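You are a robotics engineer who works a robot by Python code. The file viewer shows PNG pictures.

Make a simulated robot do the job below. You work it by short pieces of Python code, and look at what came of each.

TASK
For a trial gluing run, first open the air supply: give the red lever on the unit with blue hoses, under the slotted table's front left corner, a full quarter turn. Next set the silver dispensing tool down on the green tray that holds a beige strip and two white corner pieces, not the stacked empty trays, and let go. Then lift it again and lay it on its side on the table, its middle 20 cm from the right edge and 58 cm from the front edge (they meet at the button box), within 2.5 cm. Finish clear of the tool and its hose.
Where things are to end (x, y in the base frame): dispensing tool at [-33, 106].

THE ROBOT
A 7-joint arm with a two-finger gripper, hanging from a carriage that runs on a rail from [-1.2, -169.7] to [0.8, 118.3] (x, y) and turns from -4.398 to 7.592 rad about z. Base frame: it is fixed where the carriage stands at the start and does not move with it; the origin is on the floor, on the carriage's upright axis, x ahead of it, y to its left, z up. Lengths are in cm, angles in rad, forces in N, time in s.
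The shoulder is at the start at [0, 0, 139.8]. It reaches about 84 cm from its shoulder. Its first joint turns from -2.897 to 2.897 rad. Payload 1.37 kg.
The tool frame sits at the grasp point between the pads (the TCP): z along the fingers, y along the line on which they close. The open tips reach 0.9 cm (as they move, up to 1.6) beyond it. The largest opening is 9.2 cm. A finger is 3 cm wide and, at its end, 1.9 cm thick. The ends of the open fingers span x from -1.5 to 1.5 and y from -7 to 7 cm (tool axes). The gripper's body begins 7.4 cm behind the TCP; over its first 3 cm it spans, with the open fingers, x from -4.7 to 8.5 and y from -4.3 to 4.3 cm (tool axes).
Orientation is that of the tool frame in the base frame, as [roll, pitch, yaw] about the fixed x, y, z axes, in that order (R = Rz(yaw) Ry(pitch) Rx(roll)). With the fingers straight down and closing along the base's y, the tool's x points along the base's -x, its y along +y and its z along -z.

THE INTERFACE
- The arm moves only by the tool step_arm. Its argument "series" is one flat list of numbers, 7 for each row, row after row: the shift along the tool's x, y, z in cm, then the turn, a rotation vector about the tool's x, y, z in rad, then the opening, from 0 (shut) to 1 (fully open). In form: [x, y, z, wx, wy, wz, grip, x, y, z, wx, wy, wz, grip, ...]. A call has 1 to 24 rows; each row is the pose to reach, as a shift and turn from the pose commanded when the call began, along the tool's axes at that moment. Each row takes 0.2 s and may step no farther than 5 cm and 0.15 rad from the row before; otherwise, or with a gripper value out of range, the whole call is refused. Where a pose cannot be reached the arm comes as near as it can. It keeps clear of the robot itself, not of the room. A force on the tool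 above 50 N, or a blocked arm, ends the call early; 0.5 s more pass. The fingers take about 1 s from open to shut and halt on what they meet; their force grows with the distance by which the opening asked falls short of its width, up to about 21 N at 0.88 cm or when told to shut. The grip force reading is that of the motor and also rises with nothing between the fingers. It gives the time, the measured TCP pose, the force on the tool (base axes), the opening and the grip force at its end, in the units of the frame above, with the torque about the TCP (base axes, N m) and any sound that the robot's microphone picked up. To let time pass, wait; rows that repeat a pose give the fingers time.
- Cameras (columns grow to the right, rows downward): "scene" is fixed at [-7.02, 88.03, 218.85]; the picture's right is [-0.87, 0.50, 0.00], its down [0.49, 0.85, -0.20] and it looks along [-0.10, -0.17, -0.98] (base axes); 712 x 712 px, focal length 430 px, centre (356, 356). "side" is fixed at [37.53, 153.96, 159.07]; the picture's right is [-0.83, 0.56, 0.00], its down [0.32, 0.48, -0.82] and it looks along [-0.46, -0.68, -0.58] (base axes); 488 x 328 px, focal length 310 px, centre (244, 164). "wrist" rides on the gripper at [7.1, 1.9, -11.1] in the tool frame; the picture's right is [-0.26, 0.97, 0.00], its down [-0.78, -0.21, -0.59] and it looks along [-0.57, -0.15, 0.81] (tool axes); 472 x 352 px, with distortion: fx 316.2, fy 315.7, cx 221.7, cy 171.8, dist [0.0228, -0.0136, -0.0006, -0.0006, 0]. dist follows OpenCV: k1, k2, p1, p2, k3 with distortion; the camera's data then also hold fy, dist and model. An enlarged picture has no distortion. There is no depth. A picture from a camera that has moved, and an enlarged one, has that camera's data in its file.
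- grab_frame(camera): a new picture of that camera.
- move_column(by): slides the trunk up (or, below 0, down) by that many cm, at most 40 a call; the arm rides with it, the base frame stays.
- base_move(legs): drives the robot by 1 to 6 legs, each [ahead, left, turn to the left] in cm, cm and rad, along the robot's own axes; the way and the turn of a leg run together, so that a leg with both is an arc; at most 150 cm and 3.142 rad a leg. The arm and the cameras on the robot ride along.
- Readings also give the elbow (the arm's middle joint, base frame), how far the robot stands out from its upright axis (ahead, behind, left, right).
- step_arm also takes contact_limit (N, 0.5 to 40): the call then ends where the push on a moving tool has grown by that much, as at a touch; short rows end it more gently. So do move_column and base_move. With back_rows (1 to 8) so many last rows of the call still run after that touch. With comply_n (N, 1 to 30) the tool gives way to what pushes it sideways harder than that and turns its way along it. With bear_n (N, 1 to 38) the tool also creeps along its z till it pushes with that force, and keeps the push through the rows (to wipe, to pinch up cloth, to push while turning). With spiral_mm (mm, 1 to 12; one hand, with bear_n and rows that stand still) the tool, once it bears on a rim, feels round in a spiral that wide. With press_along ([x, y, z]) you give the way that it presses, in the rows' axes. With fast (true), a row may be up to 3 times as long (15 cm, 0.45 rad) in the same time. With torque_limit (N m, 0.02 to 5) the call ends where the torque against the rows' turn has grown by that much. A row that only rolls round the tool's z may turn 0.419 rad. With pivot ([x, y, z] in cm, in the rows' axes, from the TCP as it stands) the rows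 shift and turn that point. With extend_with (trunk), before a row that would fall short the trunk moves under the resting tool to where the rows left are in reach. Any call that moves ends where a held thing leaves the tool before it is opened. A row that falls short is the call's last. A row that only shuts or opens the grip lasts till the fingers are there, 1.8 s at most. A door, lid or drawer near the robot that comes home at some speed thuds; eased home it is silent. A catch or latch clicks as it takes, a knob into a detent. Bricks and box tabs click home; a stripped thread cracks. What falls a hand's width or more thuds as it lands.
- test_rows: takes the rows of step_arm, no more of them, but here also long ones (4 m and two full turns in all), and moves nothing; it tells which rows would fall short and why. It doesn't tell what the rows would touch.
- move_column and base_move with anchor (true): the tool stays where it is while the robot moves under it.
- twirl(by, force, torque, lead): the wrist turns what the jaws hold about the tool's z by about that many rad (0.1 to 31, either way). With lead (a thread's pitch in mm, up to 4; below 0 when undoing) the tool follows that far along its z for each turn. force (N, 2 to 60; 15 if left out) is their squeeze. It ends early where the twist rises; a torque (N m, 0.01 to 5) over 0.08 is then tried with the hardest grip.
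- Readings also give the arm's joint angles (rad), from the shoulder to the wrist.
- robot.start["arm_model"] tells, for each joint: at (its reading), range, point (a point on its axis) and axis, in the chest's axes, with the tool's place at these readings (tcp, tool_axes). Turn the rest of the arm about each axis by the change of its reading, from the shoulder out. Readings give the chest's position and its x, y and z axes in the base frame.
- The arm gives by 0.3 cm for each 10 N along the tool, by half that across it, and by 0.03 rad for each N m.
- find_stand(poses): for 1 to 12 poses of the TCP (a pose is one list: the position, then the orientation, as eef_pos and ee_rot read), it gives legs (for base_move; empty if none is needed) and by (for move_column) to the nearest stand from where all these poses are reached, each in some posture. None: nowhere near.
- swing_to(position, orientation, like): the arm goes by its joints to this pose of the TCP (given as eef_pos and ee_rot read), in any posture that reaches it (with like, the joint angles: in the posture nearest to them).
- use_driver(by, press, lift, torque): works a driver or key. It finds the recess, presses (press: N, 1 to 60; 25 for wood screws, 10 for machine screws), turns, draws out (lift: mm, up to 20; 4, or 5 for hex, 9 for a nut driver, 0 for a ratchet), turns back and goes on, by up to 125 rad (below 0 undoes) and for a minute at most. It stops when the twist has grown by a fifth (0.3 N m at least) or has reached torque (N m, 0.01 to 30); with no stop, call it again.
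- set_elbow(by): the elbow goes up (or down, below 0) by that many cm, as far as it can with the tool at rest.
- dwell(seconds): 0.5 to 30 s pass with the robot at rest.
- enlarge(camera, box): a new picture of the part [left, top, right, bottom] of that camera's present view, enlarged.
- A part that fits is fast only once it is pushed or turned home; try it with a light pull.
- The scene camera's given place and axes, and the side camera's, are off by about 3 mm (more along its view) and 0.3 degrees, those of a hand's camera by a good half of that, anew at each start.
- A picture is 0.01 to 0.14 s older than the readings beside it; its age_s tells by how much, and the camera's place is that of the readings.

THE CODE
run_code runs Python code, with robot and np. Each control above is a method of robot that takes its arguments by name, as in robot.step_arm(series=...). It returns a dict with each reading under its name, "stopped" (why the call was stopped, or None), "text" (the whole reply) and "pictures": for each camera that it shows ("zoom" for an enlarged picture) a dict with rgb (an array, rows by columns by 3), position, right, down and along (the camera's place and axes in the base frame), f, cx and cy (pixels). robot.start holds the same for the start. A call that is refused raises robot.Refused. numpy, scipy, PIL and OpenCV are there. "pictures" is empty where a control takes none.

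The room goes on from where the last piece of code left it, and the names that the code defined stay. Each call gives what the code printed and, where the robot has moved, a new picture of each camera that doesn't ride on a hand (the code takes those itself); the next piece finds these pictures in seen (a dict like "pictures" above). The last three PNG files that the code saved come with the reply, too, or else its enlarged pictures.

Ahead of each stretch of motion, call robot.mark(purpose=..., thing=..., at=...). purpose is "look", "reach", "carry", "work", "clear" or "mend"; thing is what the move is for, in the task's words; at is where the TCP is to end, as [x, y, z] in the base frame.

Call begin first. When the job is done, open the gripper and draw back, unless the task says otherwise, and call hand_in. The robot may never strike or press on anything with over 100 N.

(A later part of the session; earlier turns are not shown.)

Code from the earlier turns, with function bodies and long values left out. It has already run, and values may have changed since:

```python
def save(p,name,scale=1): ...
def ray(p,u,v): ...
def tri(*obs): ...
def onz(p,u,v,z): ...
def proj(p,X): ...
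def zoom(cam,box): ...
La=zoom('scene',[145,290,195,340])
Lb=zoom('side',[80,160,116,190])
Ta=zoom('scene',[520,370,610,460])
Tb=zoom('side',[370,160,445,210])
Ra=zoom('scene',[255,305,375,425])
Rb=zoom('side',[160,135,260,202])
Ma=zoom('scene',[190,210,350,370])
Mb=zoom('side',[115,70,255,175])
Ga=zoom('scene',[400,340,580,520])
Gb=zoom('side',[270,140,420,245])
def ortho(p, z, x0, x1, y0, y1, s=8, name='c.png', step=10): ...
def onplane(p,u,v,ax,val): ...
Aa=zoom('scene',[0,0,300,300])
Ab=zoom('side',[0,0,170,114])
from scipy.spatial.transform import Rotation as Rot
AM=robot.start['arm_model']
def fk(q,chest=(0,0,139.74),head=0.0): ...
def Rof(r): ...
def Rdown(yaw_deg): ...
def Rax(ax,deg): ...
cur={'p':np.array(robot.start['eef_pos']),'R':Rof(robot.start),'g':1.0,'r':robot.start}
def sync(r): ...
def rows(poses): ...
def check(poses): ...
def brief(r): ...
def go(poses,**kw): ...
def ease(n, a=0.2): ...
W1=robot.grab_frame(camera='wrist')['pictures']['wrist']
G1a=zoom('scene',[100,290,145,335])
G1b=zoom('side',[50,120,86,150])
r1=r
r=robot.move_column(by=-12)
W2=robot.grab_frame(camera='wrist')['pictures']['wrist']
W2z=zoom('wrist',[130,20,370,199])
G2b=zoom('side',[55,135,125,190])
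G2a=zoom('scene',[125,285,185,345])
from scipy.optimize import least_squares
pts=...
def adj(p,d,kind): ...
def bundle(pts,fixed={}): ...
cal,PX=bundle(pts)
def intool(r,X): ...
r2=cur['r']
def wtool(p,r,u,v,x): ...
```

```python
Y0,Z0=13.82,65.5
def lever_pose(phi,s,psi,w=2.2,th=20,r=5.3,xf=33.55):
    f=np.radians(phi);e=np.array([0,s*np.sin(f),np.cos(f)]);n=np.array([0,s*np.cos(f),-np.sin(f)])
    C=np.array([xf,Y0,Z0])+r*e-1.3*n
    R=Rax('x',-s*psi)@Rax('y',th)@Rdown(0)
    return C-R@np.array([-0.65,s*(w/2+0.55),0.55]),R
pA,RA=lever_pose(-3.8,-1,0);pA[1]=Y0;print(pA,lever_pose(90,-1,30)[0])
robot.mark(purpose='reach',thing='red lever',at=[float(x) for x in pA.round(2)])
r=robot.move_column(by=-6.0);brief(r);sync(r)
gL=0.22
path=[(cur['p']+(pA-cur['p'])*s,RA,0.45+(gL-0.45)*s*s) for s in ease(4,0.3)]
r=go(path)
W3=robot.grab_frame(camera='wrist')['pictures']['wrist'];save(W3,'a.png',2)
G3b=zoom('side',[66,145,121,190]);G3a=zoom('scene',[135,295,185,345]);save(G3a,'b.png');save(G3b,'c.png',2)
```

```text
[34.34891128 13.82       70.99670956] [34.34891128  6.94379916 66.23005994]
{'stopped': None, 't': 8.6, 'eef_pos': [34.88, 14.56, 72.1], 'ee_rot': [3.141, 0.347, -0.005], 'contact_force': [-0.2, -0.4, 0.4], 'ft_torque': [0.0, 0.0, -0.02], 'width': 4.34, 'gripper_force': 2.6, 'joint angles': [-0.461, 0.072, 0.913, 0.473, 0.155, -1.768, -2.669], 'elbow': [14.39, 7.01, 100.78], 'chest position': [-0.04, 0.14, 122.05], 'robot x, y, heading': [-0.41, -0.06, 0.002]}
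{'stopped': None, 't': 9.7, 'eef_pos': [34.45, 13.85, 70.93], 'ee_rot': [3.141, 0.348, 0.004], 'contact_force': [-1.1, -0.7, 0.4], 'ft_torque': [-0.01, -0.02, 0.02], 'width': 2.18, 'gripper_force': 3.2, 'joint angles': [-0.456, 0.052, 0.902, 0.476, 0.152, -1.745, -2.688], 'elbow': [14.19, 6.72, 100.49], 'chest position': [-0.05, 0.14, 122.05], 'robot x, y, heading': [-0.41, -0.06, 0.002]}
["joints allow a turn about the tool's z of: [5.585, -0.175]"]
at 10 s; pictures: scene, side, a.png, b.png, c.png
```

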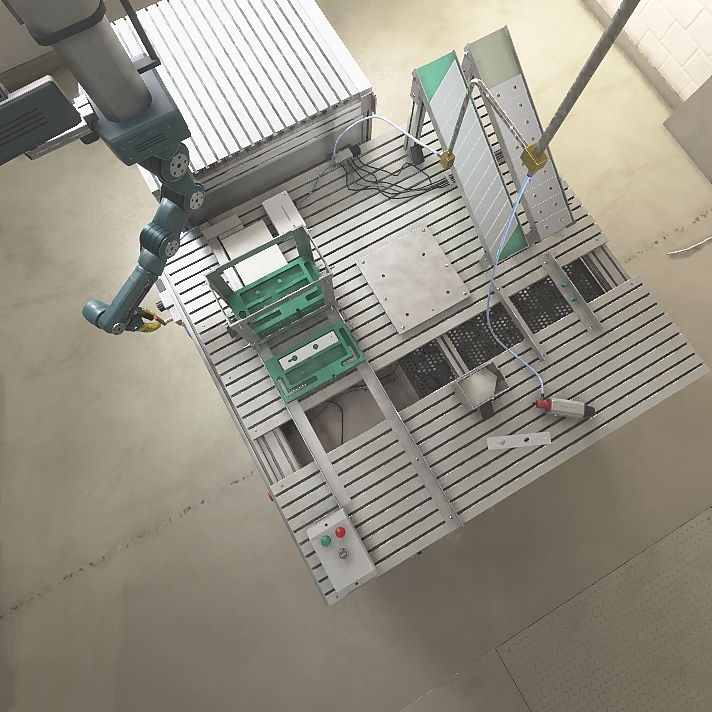

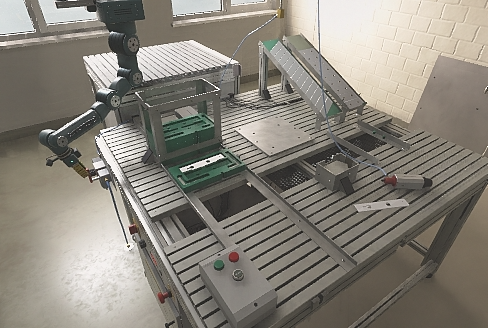

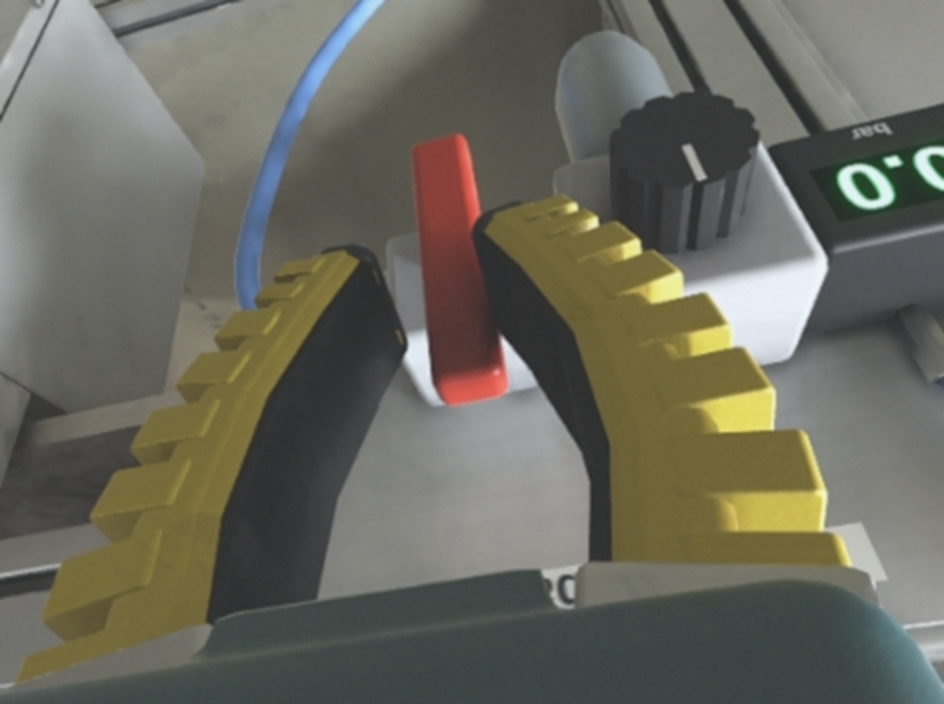

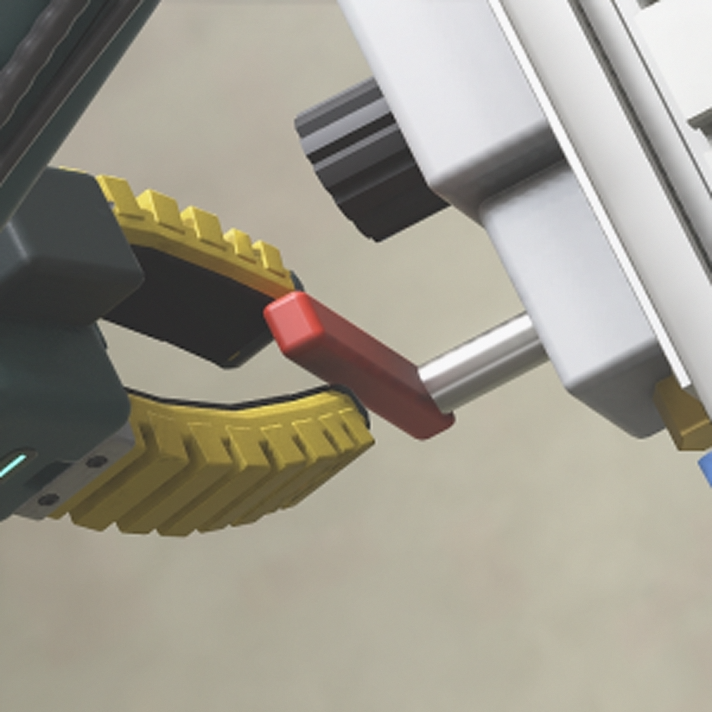

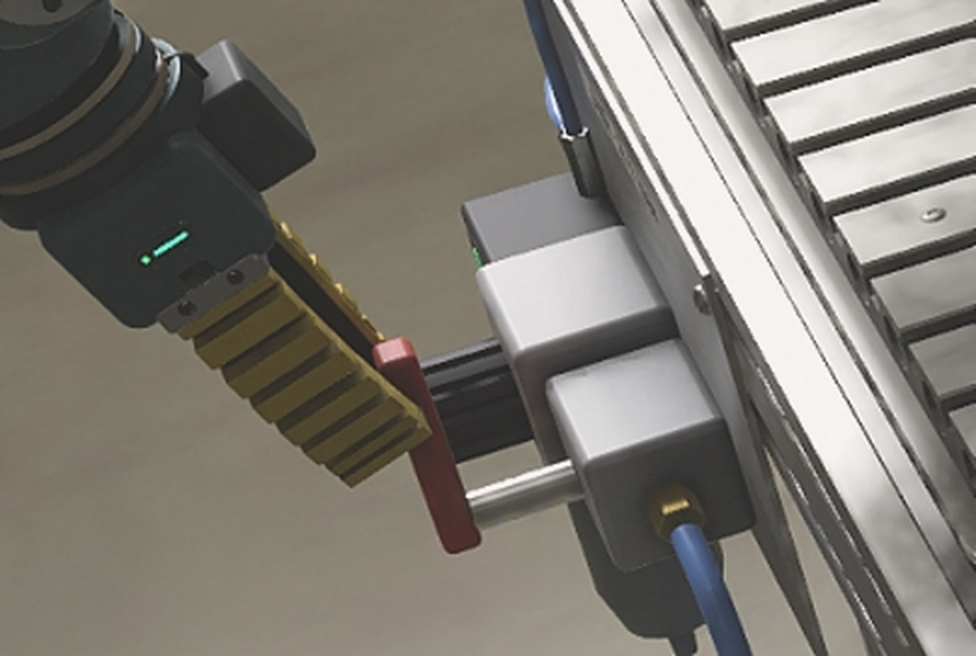

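```python
def ctri(*obs): return tri(*[(adj(p,cal[k],k),u,v) for k,p,u,v in obs])
print('lever top',ctri(('s',G3a,293,323),('d',G3b,394/2,351/2)),'finger corner',ctri(('s',G3a,373,440),('d',G3b,431/2,433/2)))
print('lever top w',ctri(('w',W3,472/2,388/2),('w',W2z,414/2,266/2)))
print('knob mark',ctri(('w',W3,701/2,180/2),('w',W2,653/2,37/2)),ctri(('w',W3,686/2,145/2),('w',W2,643/2,13/2)))
print('lever bottom front',ctri(('w',W3,439/2,139/2),('w',W2,444/2,13/2)))
lo,hi=np.array(AM['range']).T
def ik(p,R,q0,chest,head=0,free7=False):
    l,h=lo.copy(),hi.copy()
    if free7: l[6],h[6]=-9,9
    def f(q):
        t,Rt,_=fk(q,chest,head);return np.concatenate([t-p,30*Rot.from_matrix(R.T@Rt).as_rotvec(),0.1*(q-q0)])
    s=least_squares(f,np.clip(q0,l+1e-4,h-1e-4),bounds=(l,h));return s.x,np.linalg.norm(s.fun[:6])
q=np.array(cur['r']['joint angles']);ch=cur['r']['chest position']
for s in(-1,1):
  for psi in(0,10,20,30):
    for th in(20,10):
        p,R=lever_pose(92,s,psi,th=th);qq,e=ik(p,R,q,ch,free7=True);print(s,psi,th,qq.round(2),round(e,2),fk(qq,ch)[2][3:6].round(0).tolist())
```

```text
lever top (array([33.15, 13.86, 72.31]), [0.02, 0.02]) finger corner (array([33.07, 16.92, 70.85]), [0.02, 0.02])
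lever top w (array([32.7 , 13.77, 71.73]), [0.08, 0.08])
knob mark (array([31.94,  7.19, 66.51]), [0.08, 0.08]) (array([32.03,  7.19, 65.21]), [0.07, 0.07])
lever bottom front (array([33.15, 13.73, 63.63]), [0.08, 0.08])
-1 0 20 [-0.3   0.05  0.82  0.45  0.1  -1.65 -2.85] 0.0 [[14.0, 5.0, 99.0], [22.0, 7.0, 93.0], [42.0, 7.0, 88.0]]
-1 0 10 [-0.33 -0.19  0.95  0.63  0.06 -1.56 -2.82] 0.0 [[10.0, 3.0, 98.0], [18.0, 6.0, 93.0], [38.0, 7.0, 89.0]]
-1 10 20 [-0.21  0.03  0.82  0.48  0.23 -1.64 -2.98] 0.0 [[14.0, 3.0, 99.0], [22.0, 5.0, 93.0], [42.0, 3.0, 87.0]]
-1 10 10 [-0.23 -0.21  0.96  0.66  0.21 -1.54 -2.95] 0.0 [[10.0, 2.0, 98.0], [18.0, 4.0, 93.0], [38.0, 3.0, 88.0]]
-1 20 20 [-0.12  0.06  0.79  0.48  0.37 -1.64 -3.11] 0.0 [[15.0, 2.0, 99.0], [23.0, 3.0, 93.0], [42.0, -0.0, 86.0]]
-1 20 10 [-0.13 -0.2   0.94  0.66  0.36 -1.54 -3.08] 0.0 [[10.0, 1.0, 98.0], [18.0, 2.0, 93.0], [38.0, -1.0, 87.0]]
-1 30 20 [-0.04  0.12  0.7   0.46  0.51 -1.65 -3.25] 0.0 [[16.0, 1.0, 99.0], [24.0, 1.0, 93.0], [42.0, -4.0, 84.0]]
-1 30 10 [-0.03 -0.14  0.88  0.63  0.52 -1.56 -3.22] 0.0 [[11.0, 0.0, 97.0], [19.0, 1.0, 92.0], [38.0, -4.0, 85.0]]
1 0 20 [-0.58  0.36  0.57  0.34  0.19 -1.57 -2.59] 0.0 [[17.0, 11.0, 101.0], [23.0, 16.0, 95.0], [42.0, 21.0, 88.0]]
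1 0 10 [-0.63  0.08  0.8   0.48  0.1  -1.5  -2.52] 0.0 [[12.0, 9.0, 99.0], [19.0, 14.0, 94.0], [38.0, 21.0, 89.0]]
1 10 20 [-0.65  0.56  0.33  0.29  0.08 -1.57 -2.48] 0.0 [[18.0, 14.0, 102.0], [24.0, 18.0, 95.0], [42.0, 24.0, 87.0]]
1 10 10 [-0.7   0.24  0.66  0.38 -0.02 -1.53 -2.42] 0.0 [[14.0, 12.0, 100.0], [20.0, 17.0, 94.0], [38.0, 25.0, 88.0]]
1 20 20 [-0.71  0.94 -0.22  0.34 -0.02 -1.54 -2.37] 0.64 [[19.0, 17.0, 104.0], [24.0, 21.0, 96.0], [41.0, 28.0, 86.0]]
1 20 10 [-0.76  0.48  0.41  0.29 -0.12 -1.54 -2.32] 0.0 [[15.0, 15.0, 101.0], [21.0, 20.0, 94.0], [38.0, 28.0, 87.0]]
1 30 20 [-0.76  0.94 -0.22  0.32 -0.11 -1.59 -2.26] 2.75 [[18.0, 18.0, 103.0], [23.0, 22.0, 96.0], [40.0, 30.0, 86.0]]
1 30 10 [-0.81  0.92 -0.22  0.3  -0.22 -1.5  -2.21] 0.61 [[17.0, 18.0, 103.0], [21.0, 23.0, 95.0], [38.0, 31.0, 86.0]]
at 10 s; pictures: none, as the robot has not moved
```

```python
def arc(s,phis,psi_end,xf=33.3,th_end=20):
    out=[]
    for ph in phis:
        k=np.clip(ph/90,0,1)
        p,R=lever_pose(ph,s,psi_end*k,xf=xf,th=20+(th_end-20)*k);out.append((p,R,gL))
    return out
st=np.array([2,2,2,2,2.5,3.5]+[4.9]*15+[4,3,2]);phis=-3.8+np.cumsum(st);print(phis.round(0))
path=arc(-1,phis,8);print(check(path))
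t=robot.test_rows(series=rows(path))['text'];print(t)
if 'every row' in t:
    robot.mark(purpose='work',thing='red lever',at=[float(x) for x in path[-1][0].round(2)])
    r=go(path,contact_limit=11)
    W4=robot.grab_frame(camera='wrist')['pictures']['wrist'];save(W4,'a.png',2)
    G4b=zoom('side',[66,145,121,190]);G4a=zoom('scene',[135,290,185,340]);save(G4a,'b.png');save(G4b,'c.png',2)
```

```text
[-2.  0.  2.  4.  7. 10. 15. 20. 25. 30. 35. 40. 44. 49. 54. 59. 64. 69.
 74. 79. 84. 88. 91. 93.]
(24, array([0.479, 0.008]))
every row is in reach
{'stopped': "stopped in row 8: the force on the tool changed by as much as was asked; the commanded pose now lies on the row's line, as far along as the tool got", 't': 11.8, 'eef_pos': [34.24, 13.02, 71.14], 'ee_rot': [-3.114, 0.345, 0.007], 'contact_force': [0.0, 6.3, -3.5], 'ft_torque': [-0.02, -0.06, -0.07], 'width': 2.29, 'gripper_force': 6.6, 'joint angles': [-0.426, 0.007, 0.935, 0.508, 0.164, -1.756, -2.716], 'elbow': [13.31, 6.26, 100.31], 'chest position': [-0.14, 0.18, 122.08], 'robot x, y, heading': [-0.41, -0.06, 0.002]}
["joints allow a turn about the tool's z of: [5.76, -0.175]", "stopped in row 8: the force on the tool changed by as much as was asked; the commanded pose now lies on the row's line, as far along as the tool got"]
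at 12 s; pictures: scene, side, a.png, b.png, c.png
```

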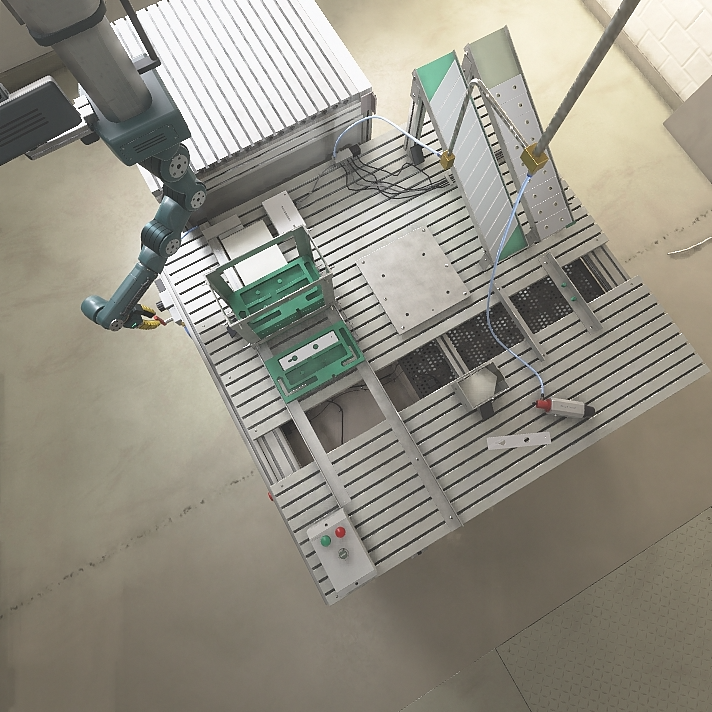

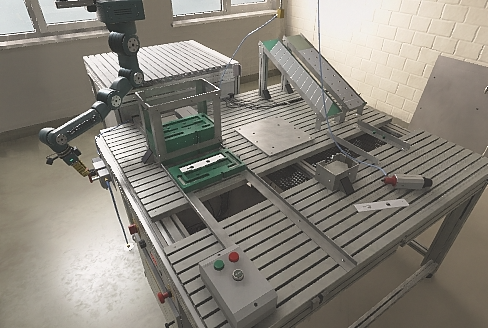

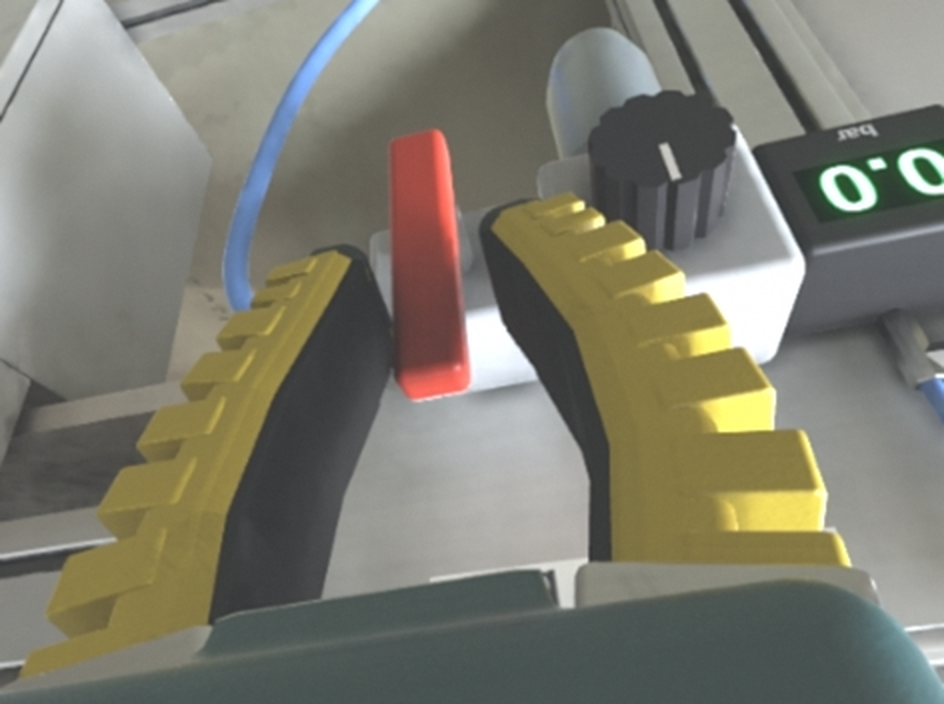

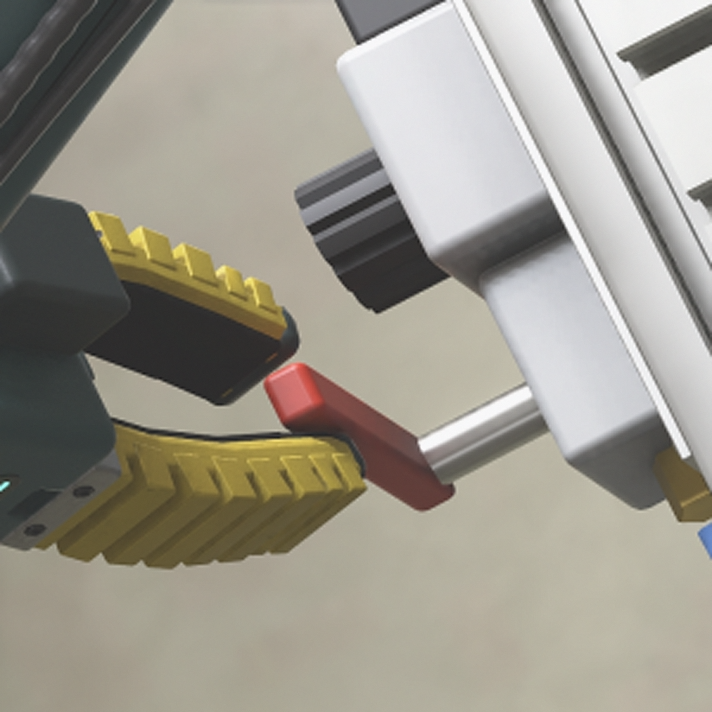

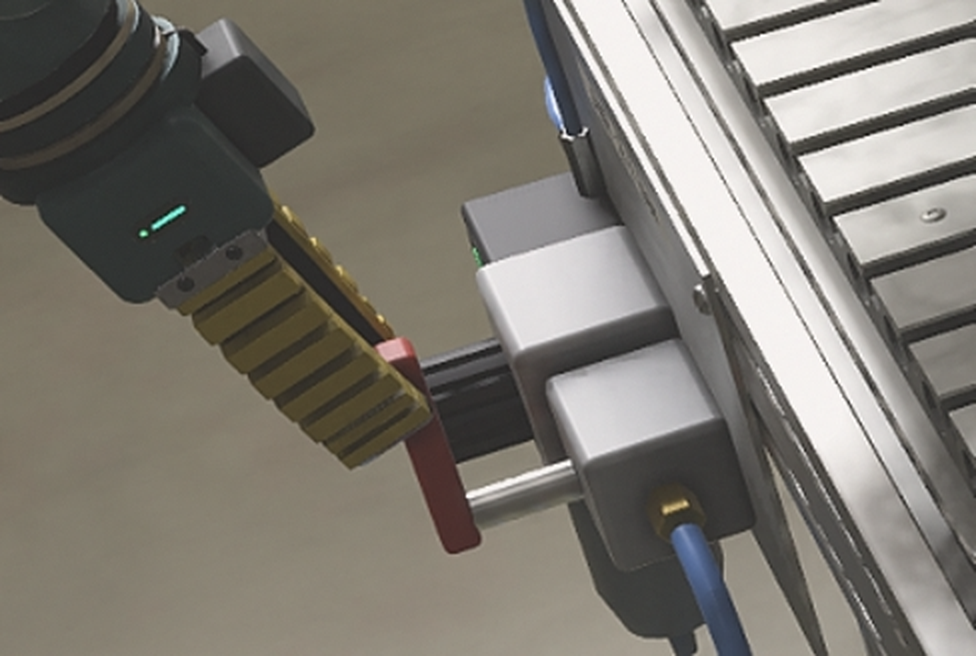

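```python
st=np.array([4.5,4.5,3.5,3,3,4]+[4.95]*15+[4,3,2]);phis=-12.5+np.cumsum(st);print(phis.round(0))
path=[]
for i,ph in enumerate(phis):
    k=np.clip(ph/90,0,1)
    p,R=lever_pose(max(ph,0),1,20*k,xf=max(32.8,33.3-0.2*(i+1)),th=20-10*k,r=5.2)
    if ph<0: p=p+np.array([0,5.3*np.radians(ph),0])
    path.append((p,R,gL))
print(check(path))
t=robot.test_rows(series=rows(path))['text'];print(t)
if 'every row' in t:
    robot.mark(purpose='work',thing='red lever',at=[float(x) for x in path[-1][0].round(2)])
    r=go(path,contact_limit=13)
    W4=robot.grab_frame(camera='wrist')['pictures']['wrist'];save(W4,'a.png',2)
    G4b=zoom('side',[66,150,121,195]);G4a=zoom('scene',[140,300,195,355]);save(G4a,'b.png');save(G4b,'c.png',2)
```

```text
[-8. -4.  0.  3.  6. 10. 15. 20. 25. 30. 35. 40. 45. 50. 55. 60. 64. 69.
 74. 79. 84. 88. 91. 93.]
(24, array([0.553, 0.026]))
every row is in reach
{'stopped': None, 't': 17.1, 'eef_pos': [33.24, 20.36, 66.45], 'ee_rot': [2.782, 0.17, -0.055], 'contact_force': [-0.6, -0.9, 3.9], 'ft_torque': [-0.11, 0.03, 0.03], 'width': 2.22, 'gripper_force': 4.5, 'joint angles': [-0.773, 0.396, 0.508, 0.276, -0.122, -1.557, -2.318], 'elbow': [14.66, 14.15, 100.9], 'chest position': [-0.05, 0.04, 122.0], 'robot x, y, heading': [-0.41, -0.06, 0.002]}
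["joints allow a turn about the tool's z of: [5.236, -0.698]"]
at 17 s; pictures: scene, side, a.png, b.png, c.png
```

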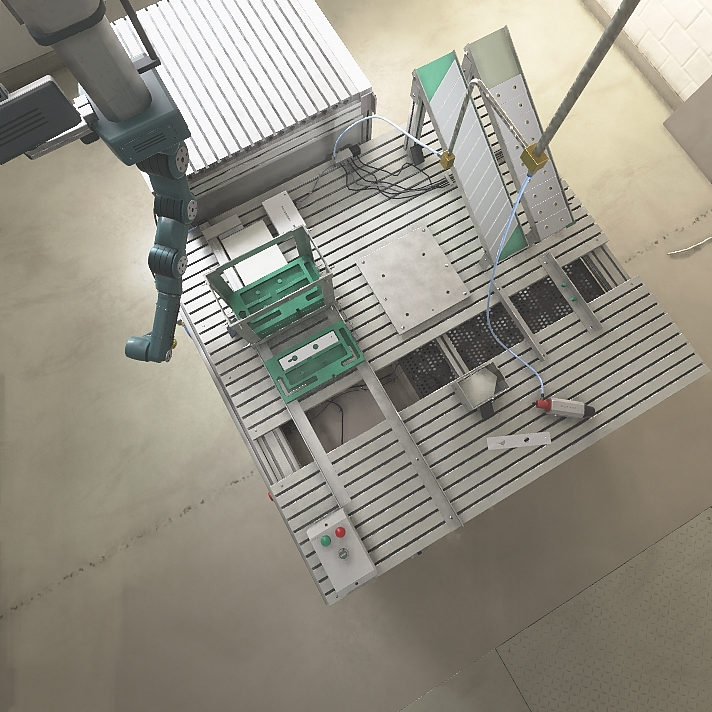

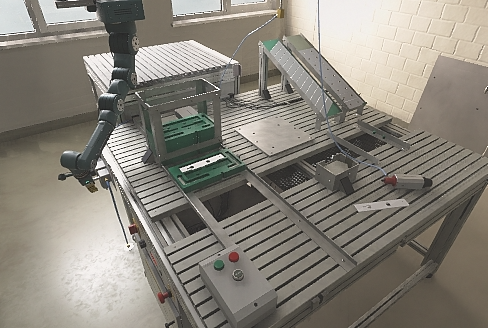

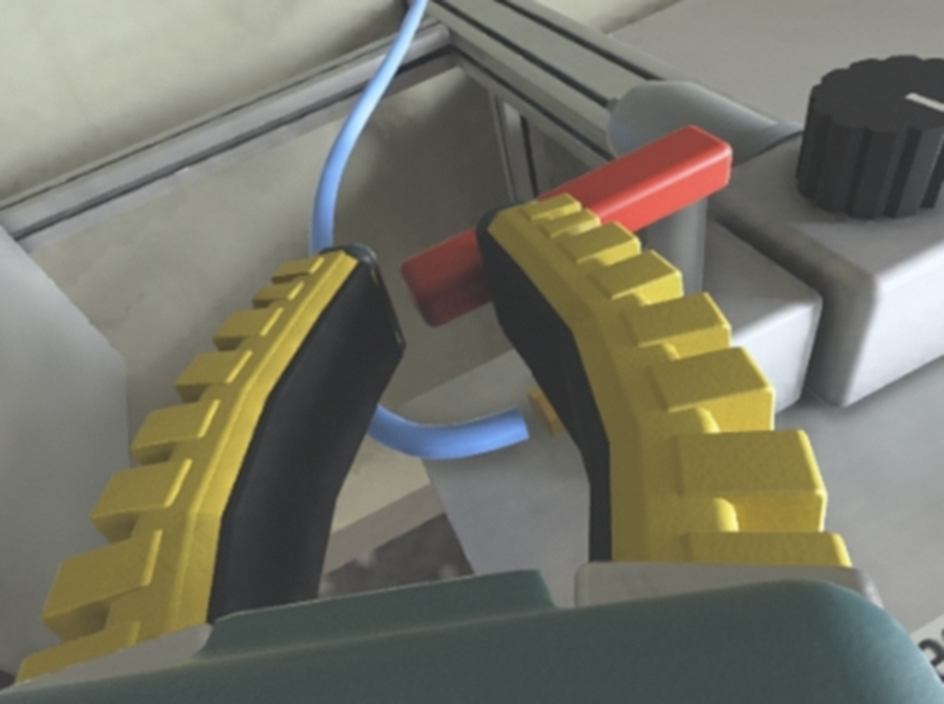

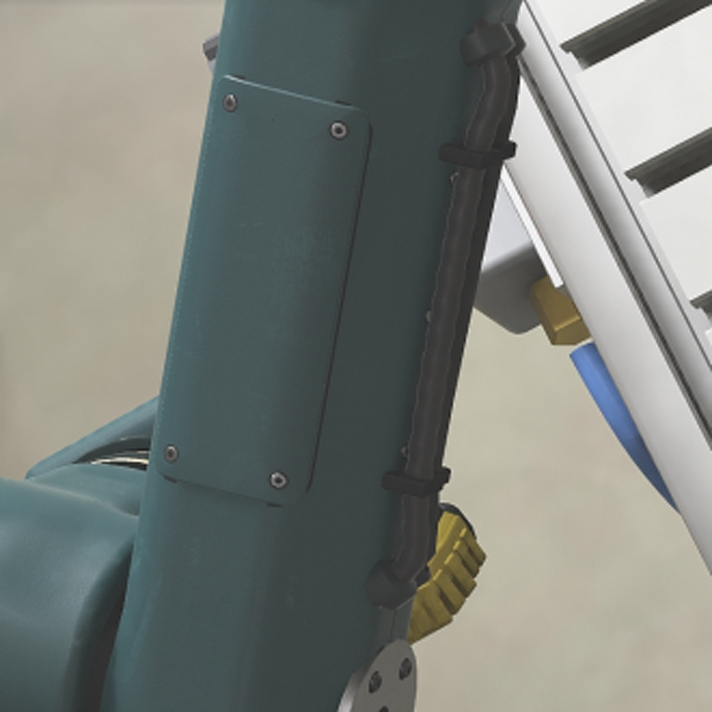

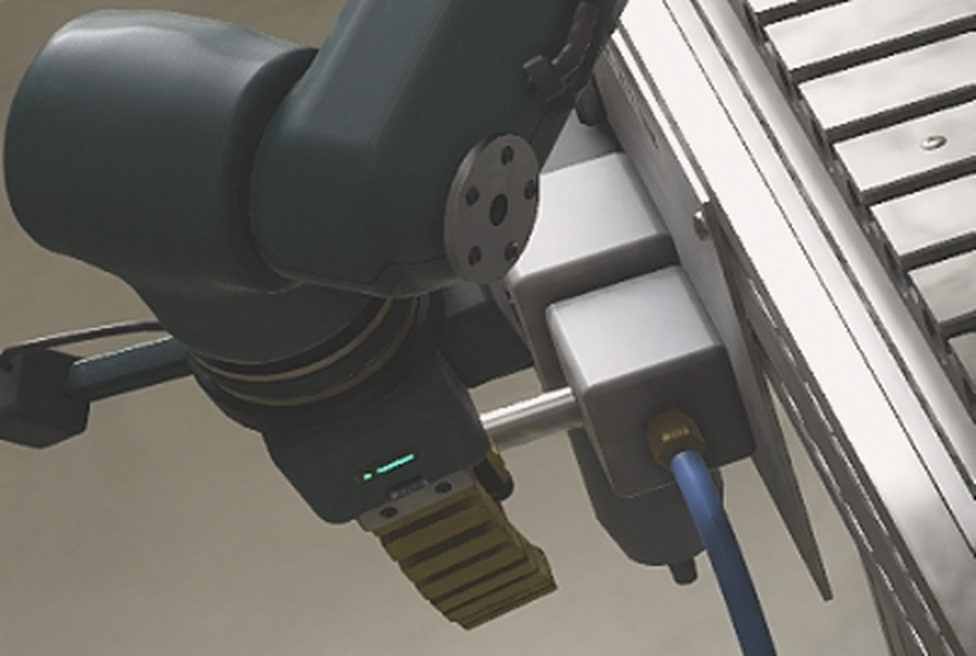

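```python
Wc=adj(W4,cal['w'],0)
for xx in(33.3,33.55):
    a=onplane(Wc,405/2,262/2,0,xx);b=onplane(Wc,690/2,126/2,0,xx);print(a,b,np.degrees(np.arctan2(a[1]-b[1],a[2]-b[2])))
a=onplane(Wc,436/2,326/2,0,32.6);b=onplane(Wc,728/2,185/2,0,32.6);print(a,b,np.degrees(np.arctan2(a[1]-b[1],a[2]-b[2])))
a=onplane(Wc,845/2,405/2,0,24.6);b=onplane(Wc,943/2,357/2,0,24.6);print('ref',a,b,np.degrees(np.arctan2(a[1]-b[1],a[2]-b[2])))
```

```text
[33.3  20.52 64.17] [33.3  12.75 64.16] 89.92626029874035
[33.55 20.56 64.5 ] [33.55 13.01 64.5 ] 90.0
[32.6  20.6  65.85] [32.6  13.01 65.91] 90.45292162896122
ref [24.6  10.23 68.31] [24.6   6.82 68.43] 92.01544207974044
at 17 s; pictures: none, as the robot has not moved
```

```python
robot.mark(purpose='clear',thing='red lever',at=[33.2,20.4,92.5])
r=robot.move_column(by=26);brief(r);sync(r)
G5b=zoom('side',[80,155,125,190]);G5a=zoom('scene',[145,285,200,340]);save(G5a,'b.png');save(G5b,'c.png',2)
W5=robot.grab_frame(camera='wrist')['pictures']['wrist'];save(W5,'a.png',2)
def Rg(yaw,th): return Rdown(yaw)@Rax('y',th)
print(Rg(142,40).round(2))
def pose6(p,R): return [float(x) for x in list(p)+list(Rot.from_matrix(R).as_euler('xyz'))]
for th in(35,40,45):
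    print(th,robot.find_stand(poses=[pose6([-69,110.3,82.7],Rg(142,th))])['text'])
    print(th,robot.find_stand(poses=[pose6([-69,110.3,82.7],Rg(142,th)),pose6([-10.5,63,86],Rg(175,th)),pose6([-33,105.5,83],Rg(130,th))])['text'])
```

```text
{'stopped': None, 't': 20.6, 'eef_pos': [33.36, 20.45, 92.42], 'ee_rot': [2.785, 0.167, -0.054], 'contact_force': [-0.5, 0.4, -0.1], 'ft_torque': [0.06, 0.0, -0.01], 'width': 2.17, 'gripper_force': 2.8, 'joint angles': [-0.773, 0.393, 0.532, 0.244, -0.12, -1.543, -2.318], 'elbow': [14.84, 14.4, 126.71], 'chest position': [-0.07, 0.09, 147.82], 'robot x, y, heading': [-0.41, -0.06, 0.002]}
[[-0.6   0.62 -0.51]
 [ 0.47  0.79  0.4 ]
 [ 0.64  0.   -0.77]]
35 legs: None
by: None
35 legs: None
by: None
40 legs: [[0.71, 96.78, 0.0], [0.0, 0.0, 0.262]]
by: -50.0
40 legs: None
by: None
45 legs: [[0.65, 89.28, 0.0]]
by: -50.0
45 legs: [[0.76, 104.28, 0.0], [0.0, 0.0, 0.262]]
by: -40.0
at 21 s; pictures: scene, side, b.png, c.png, a.png
```

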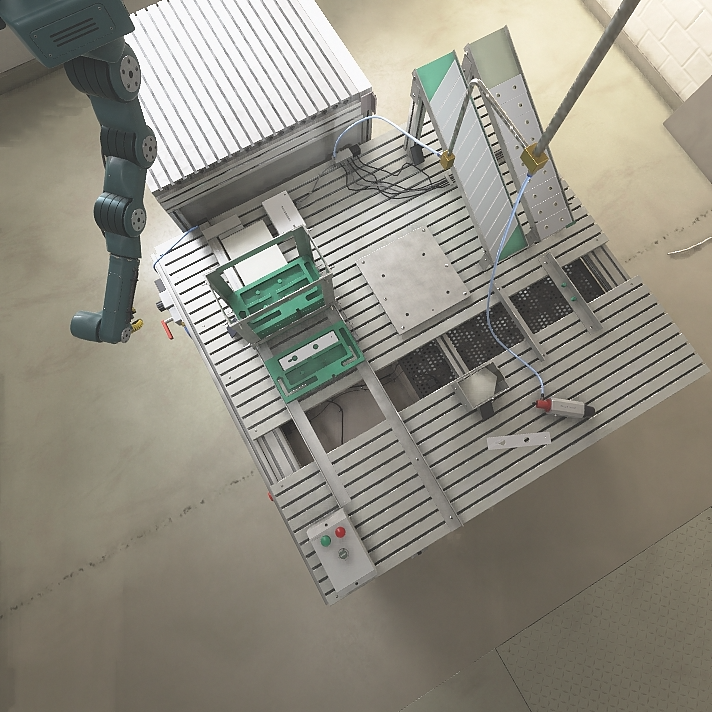

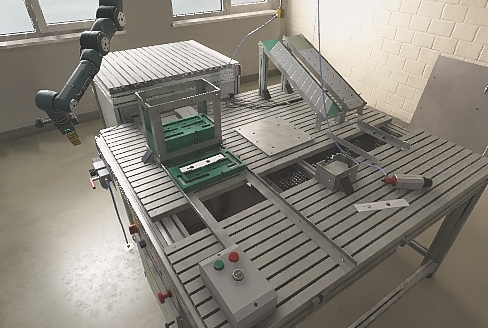

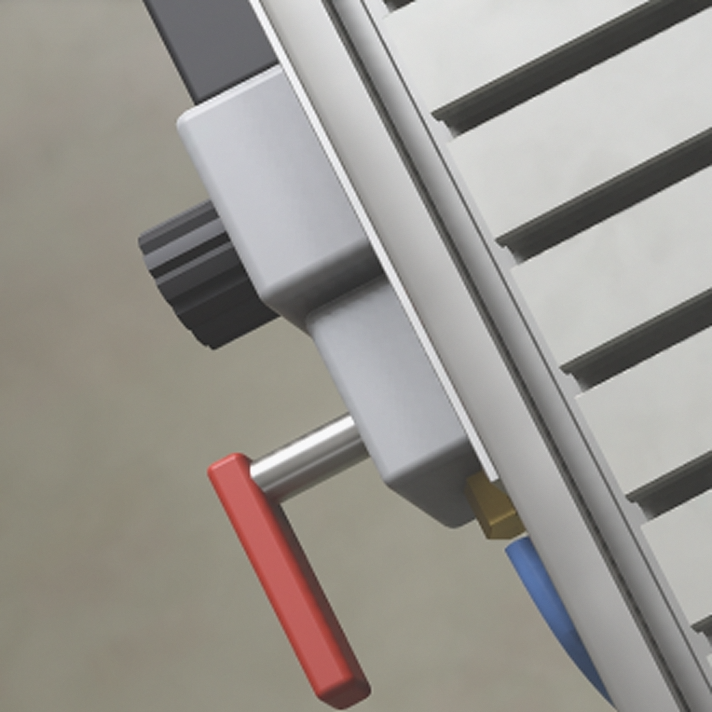

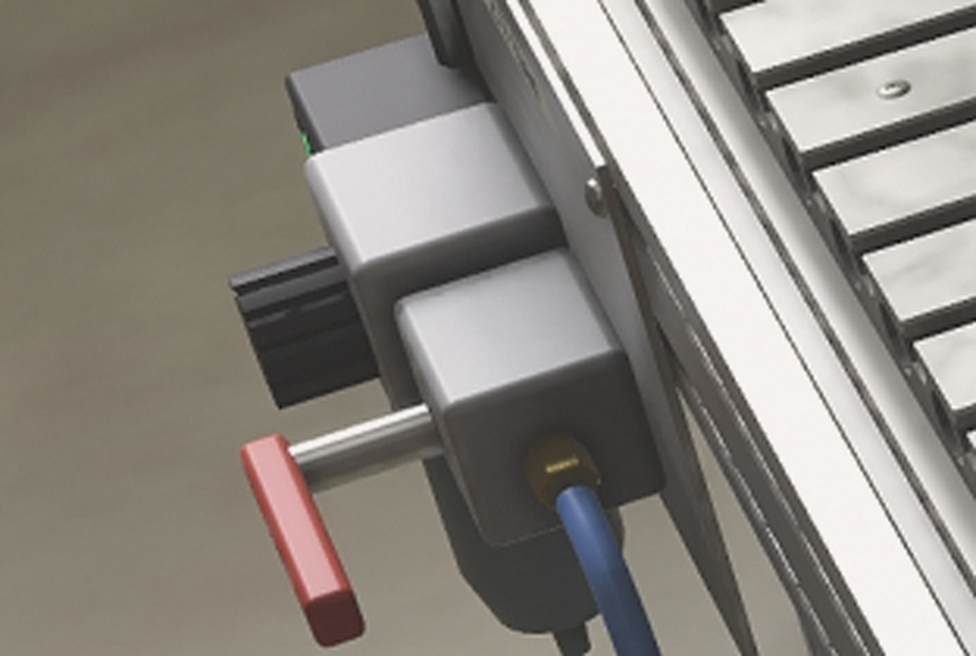

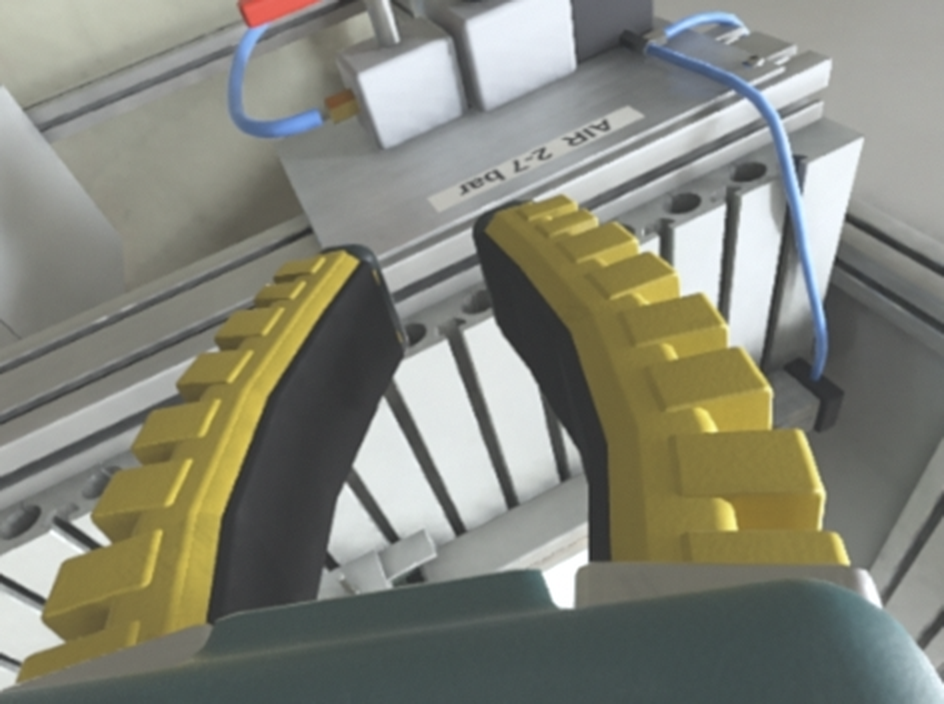

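```python
a=ctri(('s',G5a,210,468),('d',G5b,244/2,448/2));b=ctri(('s',G5a,319,696),('d',G5b,306/2,603/2));print(a,b)
print('tool tip',ctri(('s',Ta,97,264),('d',Tb,72,134.5)),ctri(('s',Ta,432,302),('d',Tb,583/2,111)),ctri(('s',Ta,322,287),('d',Tb,216,107.5)))
q=np.array(cur['r']['joint angles'])
hd=np.radians(140)
for th in(42,45,48,52):
  for zs in(106,110,114,118):
    ch=(1.0,101,zs);qq,e=ik(np.array([-69,110.3,82.7]),Rg(142,th),np.array([-.7,1.3,0,.3,-.5,.8,-2.3]),ch,hd);print(th,zs,qq.round(2),round(e,2),fk(qq,ch,hd)[2][2:6].round(0).tolist())
for zs in (128,135):
  ch=(1,101,zs)
  for nm,p,R,q0 in[('tray',[-10.5,63,86],Rg(175,47),[-2.3,.3,.5,.5,-1.,1,-1]),('tray',[-10.5,63,86],Rg(175,47),[-2.3,.3,.5,.5,1.,-1,-1]),('final',[-33,105.5,83],Rg(130,47),[-1,0,.9,.5,-1,1,-1]),('final',[-33,105.5,83],Rg(130,47),[-1,0,.9,.5,1,-1,-2])]:
    qq,e=ik(np.array(p),R,np.array(q0),ch,hd);print(nm,zs,qq.round(2),round(e,2),fk(qq,ch,hd)[2][2:6].round(0).tolist())
print(cur['r']['text'])
```

```text
(array([33.61, 12.94, 66.  ]), [0.02, 0.02]) (array([33.72, 20.64, 66.1 ]), [0.01, 0.01])
tool tip (array([-61.38, 104.15,  82.4 ]), [0.02, 0.02]) (array([-70.98, 111.65,  84.82]), [0.04, 0.04]) (array([-67.52, 108.98,  84.89]), [0.01, 0.01])
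42 106 [-0.78  1.    0.51  0.03 -0.56 -1.04 -2.23] 0.0 [[-12.0, 100.0, 98.0], [-28.0, 99.0, 100.0], [-37.0, 98.0, 97.0], [-57.0, 101.0, 99.0]]
42 110 [-0.78  1.01  0.41  0.03 -0.59 -0.96 -2.17] 0.0 [[-12.0, 100.0, 102.0], [-28.0, 99.0, 103.0], [-37.0, 98.0, 98.0], [-57.0, 101.0, 99.0]]
42 114 [-0.78  1.08  0.23  0.03 -0.64 -0.86 -2.09] 0.0 [[-13.0, 100.0, 107.0], [-29.0, 99.0, 106.0], [-37.0, 98.0, 100.0], [-57.0, 101.0, 99.0]]
42 118 [-0.78  1.26 -0.22  0.21 -0.69 -0.79 -2.02] 0.28 [[-14.0, 100.0, 113.0], [-29.0, 99.0, 108.0], [-37.0, 98.0, 102.0], [-57.0, 101.0, 99.0]]
45 106 [-0.79  0.93  0.58  0.03 -0.61 -1.01 -2.2 ] 0.0 [[-11.0, 100.0, 97.0], [-27.0, 98.0, 99.0], [-36.0, 98.0, 96.0], [-57.0, 101.0, 98.0]]
45 110 [-0.79  0.93  0.49  0.03 -0.65 -0.93 -2.13] 0.0 [[-11.0, 100.0, 101.0], [-27.0, 98.0, 102.0], [-36.0, 98.0, 97.0], [-57.0, 101.0, 98.0]]
45 114 [-0.79  0.98  0.32  0.03 -0.7  -0.84 -2.05] 0.0 [[-12.0, 100.0, 105.0], [-28.0, 98.0, 105.0], [-36.0, 98.0, 99.0], [-57.0, 101.0, 98.0]]
45 118 [-0.78  1.24 -0.16  0.1  -0.81 -0.72 -1.9 ] 0.0 [[-14.0, 100.0, 113.0], [-29.0, 99.0, 109.0], [-36.0, 98.0, 102.0], [-57.0, 101.0, 98.0]]
48 106 [-0.8   0.86  0.64  0.03 -0.67 -0.98 -2.16] 0.0 [[-11.0, 100.0, 96.0], [-27.0, 98.0, 98.0], [-36.0, 97.0, 95.0], [-56.0, 100.0, 98.0]]
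48 110 [-0.79  0.87  0.54  0.03 -0.71 -0.9  -2.09] 0.0 [[-11.0, 100.0, 100.0], [-27.0, 98.0, 101.0], [-35.0, 97.0, 96.0], [-56.0, 100.0, 98.0]]
48 114 [-0.79  0.91  0.39  0.03 -0.77 -0.82 -1.99] 0.0 [[-11.0, 100.0, 104.0], [-27.0, 98.0, 104.0], [-35.0, 98.0, 98.0], [-56.0, 100.0, 98.0]]
48 118 [-0.78  1.06  0.07  0.09 -0.86 -0.73 -1.87] 0.0 [[-13.0, 100.0, 110.0], [-28.0, 99.0, 107.0], [-36.0, 98.0, 100.0], [-56.0, 100.0, 98.0]]
52 106 [-0.81  0.78  0.54  0.31 -0.71 -1.01 -2.18] 0.0 [[-10.0, 100.0, 95.0], [-26.0, 98.0, 94.0], [-35.0, 97.0, 91.0], [-55.0, 99.0, 96.0]]
52 110 [-0.8   0.79  0.42  0.33 -0.74 -0.95 -2.11] 0.0 [[-10.0, 100.0, 99.0], [-26.0, 98.0, 97.0], [-35.0, 97.0, 93.0], [-55.0, 99.0, 96.0]]
52 114 [-0.8   0.84  0.26  0.34 -0.8  -0.87 -2.02] 0.0 [[-11.0, 100.0, 104.0], [-26.0, 98.0, 100.0], [-35.0, 97.0, 95.0], [-55.0, 99.0, 96.0]]
52 118 [-0.79  0.97  0.01  0.31 -0.9  -0.76 -1.88] 0.0 [[-12.0, 100.0, 109.0], [-27.0, 98.0, 103.0], [-35.0, 98.0, 97.0], [-55.0, 99.0, 96.0]]
tray 128 [-2.5  -0.25  1.18  0.43 -0.77 -1.65 -1.2 ] 0.0 [[0.0, 105.0, 113.0], [3.0, 90.0, 106.0], [5.0, 82.0, 101.0], [6.0, 62.0, 101.0]]
tray 128 [-2.5  -0.16  0.87  0.76 -0.78 -1.73 -1.28] 0.0 [[0.0, 103.0, 113.0], [3.0, 91.0, 103.0], [5.0, 82.0, 99.0], [6.0, 62.0, 101.0]]
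final 128 [-1.18 -1.03  1.52  0.7  -0.89 -1.16 -1.42] 0.0 [[13.0, 107.0, 120.0], [4.0, 102.0, 108.0], [-3.0, 99.0, 101.0], [-23.0, 93.0, 98.0]]
final 128 [-1.19 -0.76  0.94  1.22 -0.83 -1.31 -1.59] 0.0 [[10.0, 106.0, 117.0], [5.0, 103.0, 102.0], [-3.0, 99.0, 97.0], [-23.0, 93.0, 98.0]]
tray 135 [-2.5  -0.11  1.04  0.2  -0.77 -1.48 -1.04] 0.0 [[1.0, 103.0, 120.0], [4.0, 88.0, 113.0], [5.0, 82.0, 106.0], [6.0, 62.0, 101.0]]
tray 135 [-2.5  -0.05  0.69  0.63 -0.77 -1.59 -1.14] 0.0 [[1.0, 102.0, 119.0], [4.0, 90.0, 109.0], [5.0, 82.0, 103.0], [6.0, 62.0, 101.0]]
final 135 [-1.16 -0.83  1.37  0.45 -0.98 -1.03 -1.25] 0.0 [[11.0, 106.0, 125.0], [1.0, 101.0, 113.0], [-4.0, 99.0, 105.0], [-23.0, 93.0, 98.0]]
final 135 [-1.18 -0.63  0.79  1.03 -0.89 -1.17 -1.43] 0.0 [[9.0, 105.0, 122.0], [4.0, 102.0, 108.0], [-3.0, 99.0, 101.0], [-23.0, 93.0, 98.0]]
t: 20.6
eef_pos: [33.36, 20.45, 92.42]
ee_rot: [2.785, 0.167, -0.054]
contact_force: [-0.5, 0.4, -0.1]
ft_torque: [0.06, 0.0, -0.01]
width: 2.17
gripper_force: 2.8
joint angles: [-0.773, 0.393, 0.532, 0.244, -0.12, -1.543, -2.318]
elbow: [14.84, 14.4, 126.71]
trunk travel left (down, up): [-51.9, 14.1]
robot x, y, heading: [-0.41, -0.06, 0.002]
stands out: [45.3, 9.4, 37.3, 9.4]
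chest position: [-0.07, 0.09, 147.82]
chest axes: [[1.0, 0.0, 0.0001], [0.0, 1.0, 0.0], [-0.0001, 0.0, 1.0]]
at 21 s; pictures: none, as the robot has not moved
```

```python
X,e=ctri(('s',Aa,88,578),('d',Ab,238/2,211/2));w0=np.array([35.41,6.91,131.93]);print(X,e,(X-w0)@np.array(AM['axis'][5]))
def fk_axes(q,chest,head):
    R=np.eye(3);ax=[]
    for i in range(7):
        a=np.array(AM['axis'][i]);a=a/np.linalg.norm(a);ax.append(R@a);R=R@Rot.from_rotvec(a*(q[i]-AM['at'][i])).as_matrix()
    return (Rot.from_euler('z',head).as_matrix()@np.array(ax).T).T
def boxd(P,lo_,hi_): return np.linalg.norm(np.maximum(0,np.maximum(np.array(lo_)-P,P-np.array(hi_))),axis=-1)
def forearm_pts(q,ch,hd):
    _,_,P=fk(q,ch,hd);A=fk_axes(q,ch,hd);a5,a6=A[4],A[5];b=np.cross(a5,a6);out=[]
    for t in np.linspace(0,2*np.pi,24):
        for off,rad in[(-9.3,3.0),(-7.5,3.6),(-4,4.2),(0,4.6),(5,4.2)]:
            out.append(P[5]+a6*off+rad*(np.cos(t)*a5+np.sin(t)*b))
        for L in np.linspace(0,24,13):
            out.append(P[5]-6*a6-a5*L+4.3*(np.cos(t)*a6+np.sin(t)*b))
    return np.array(out)
PG=np.array([-69.25,110.35,82.7])
for th in(40,42,44):
  for ys in(97,101,105,109):
    for zs in(110,114):
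      ch=(0.3,ys,zs);qq,e=ik(PG,Rg(142.2,th),np.array([-.7,1.1,0.2,.1,-.6,-.8,-2.1]),ch,hd);F=forearm_pts(qq,ch,hd)
      print(th,ys,zs,qq.round(2),round(e,2),'holder',boxd(F,[-56.3,86.5,80],[-42.7,96.3,87.9]).min().round(1),'zmin',F[:,2].min().round(1))
```

```text
[ 32.29  15.8  132.13] [0.01, 0.01] -9.418700000000001
40 97 110 [-0.71  1.03  0.41  0.03 -0.51 -0.95 -2.28] 0.0 holder 4.8 zmin 92.6
40 97 114 [-0.71  1.09  0.23  0.03 -0.56 -0.85 -2.21] 0.0 holder 4.5 zmin 92.4
40 101 110 [-0.78  1.    0.43  0.03 -0.54 -0.99 -2.21] 0.0 holder 4.5 zmin 92.4
40 101 114 [-0.78  1.06  0.27  0.04 -0.59 -0.9  -2.14] 0.0 holder 4.3 zmin 92.2
40 105 110 [-0.84  1.01  0.41  0.04 -0.57 -1.02 -2.14] 0.0 holder 4.4 zmin 92.2
40 105 114 [-0.84  1.07  0.24  0.05 -0.61 -0.93 -2.07] 0.0 holder 4.2 zmin 92.1
40 109 110 [-0.91  1.07  0.34  0.04 -0.61 -1.04 -2.07] 0.0 holder 4.2 zmin 92.1
40 109 114 [-0.91  1.14  0.13  0.08 -0.64 -0.96 -2.  ] 0.0 holder 4.0 zmin 91.9
42 97 110 [-0.71  0.96  0.46  0.05 -0.54 -0.94 -2.26] 0.0 holder 4.0 zmin 91.9
42 97 114 [-0.71  1.01  0.3   0.05 -0.59 -0.85 -2.19] 0.0 holder 3.8 zmin 91.7
42 101 110 [-0.78  0.94  0.47  0.08 -0.57 -0.99 -2.2 ] 0.0 holder 3.8 zmin 91.7
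42 101 114 [-0.78  0.99  0.32  0.07 -0.62 -0.9  -2.13] 0.0 holder 3.6 zmin 91.5
42 105 110 [-0.85  0.95  0.44  0.09 -0.6  -1.02 -2.13] 0.0 holder 3.7 zmin 91.5
42 105 114 [-0.85  1.    0.29  0.08 -0.65 -0.93 -2.06] 0.0 holder 3.5 zmin 91.4
42 109 110 [-0.92  1.    0.38  0.09 -0.64 -1.05 -2.06] 0.0 holder 3.5 zmin 91.4
42 109 114 [-0.91  1.07  0.2   0.09 -0.68 -0.96 -1.98] 0.0 holder 3.3 zmin 91.2
44 97 110 [-0.72  0.9   0.49  0.11 -0.57 -0.94 -2.25] 0.0 holder 3.3 zmin 91.2
44 97 114 [-0.72  0.95  0.35  0.09 -0.62 -0.85 -2.17] 0.0 holder 3.1 zmin 91.0
44 101 110 [-0.79  0.88  0.49  0.14 -0.6  -0.99 -2.19] 0.0 holder 3.1 zmin 91.0
44 101 114 [-0.78  0.92  0.36  0.12 -0.65 -0.9  -2.11] 0.0 holder 2.9 zmin 90.8
44 105 110 [-0.86  0.9   0.46  0.15 -0.63 -1.02 -2.12] 0.0 holder 2.9 zmin 90.8
44 105 114 [-0.85  0.94  0.32  0.13 -0.68 -0.93 -2.04] 0.0 holder 2.7 zmin 90.6
44 109 110 [-0.92  0.95  0.4   0.13 -0.67 -1.05 -2.04] 0.0 holder 2.7 zmin 90.6
44 109 114 [-0.92  1.01  0.24  0.12 -0.72 -0.95 -1.96] 0.0 holder 2.6 zmin 90.5
at 21 s; pictures: none, as the robot has not moved
```

```python
robot.mark(purpose='reach',thing='silver dispensing tool',at=[float(x) for x in PG])
r=robot.base_move(legs=[[0.25,36,0],[67.0,65.5,2.44]]);brief(r);sync(r)
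W6=robot.grab_frame(camera='wrist')['pictures']['wrist'];save(W6,'a.png',2)
```

```text
{'stopped': None, 't': 28.8, 'eef_pos': [-37.91, 107.85, 92.43], 'ee_rot': [2.786, 0.169, 2.377], 'contact_force': [0.8, -0.1, 0.9], 'ft_torque': [-0.02, -0.01, 0.0], 'width': 2.17, 'gripper_force': 3.3, 'joint angles': [-0.773, 0.387, 0.539, 0.248, -0.12, -1.548, -2.32], 'elbow': [-19.7, 100.18, 126.88], 'chest position': [0.74, 101.72, 147.8], 'robot x, y, heading': [0.91, 101.61, 2.432]}
['cut short: leg 2']
at 29 s; pictures: scene, side, a.png
```

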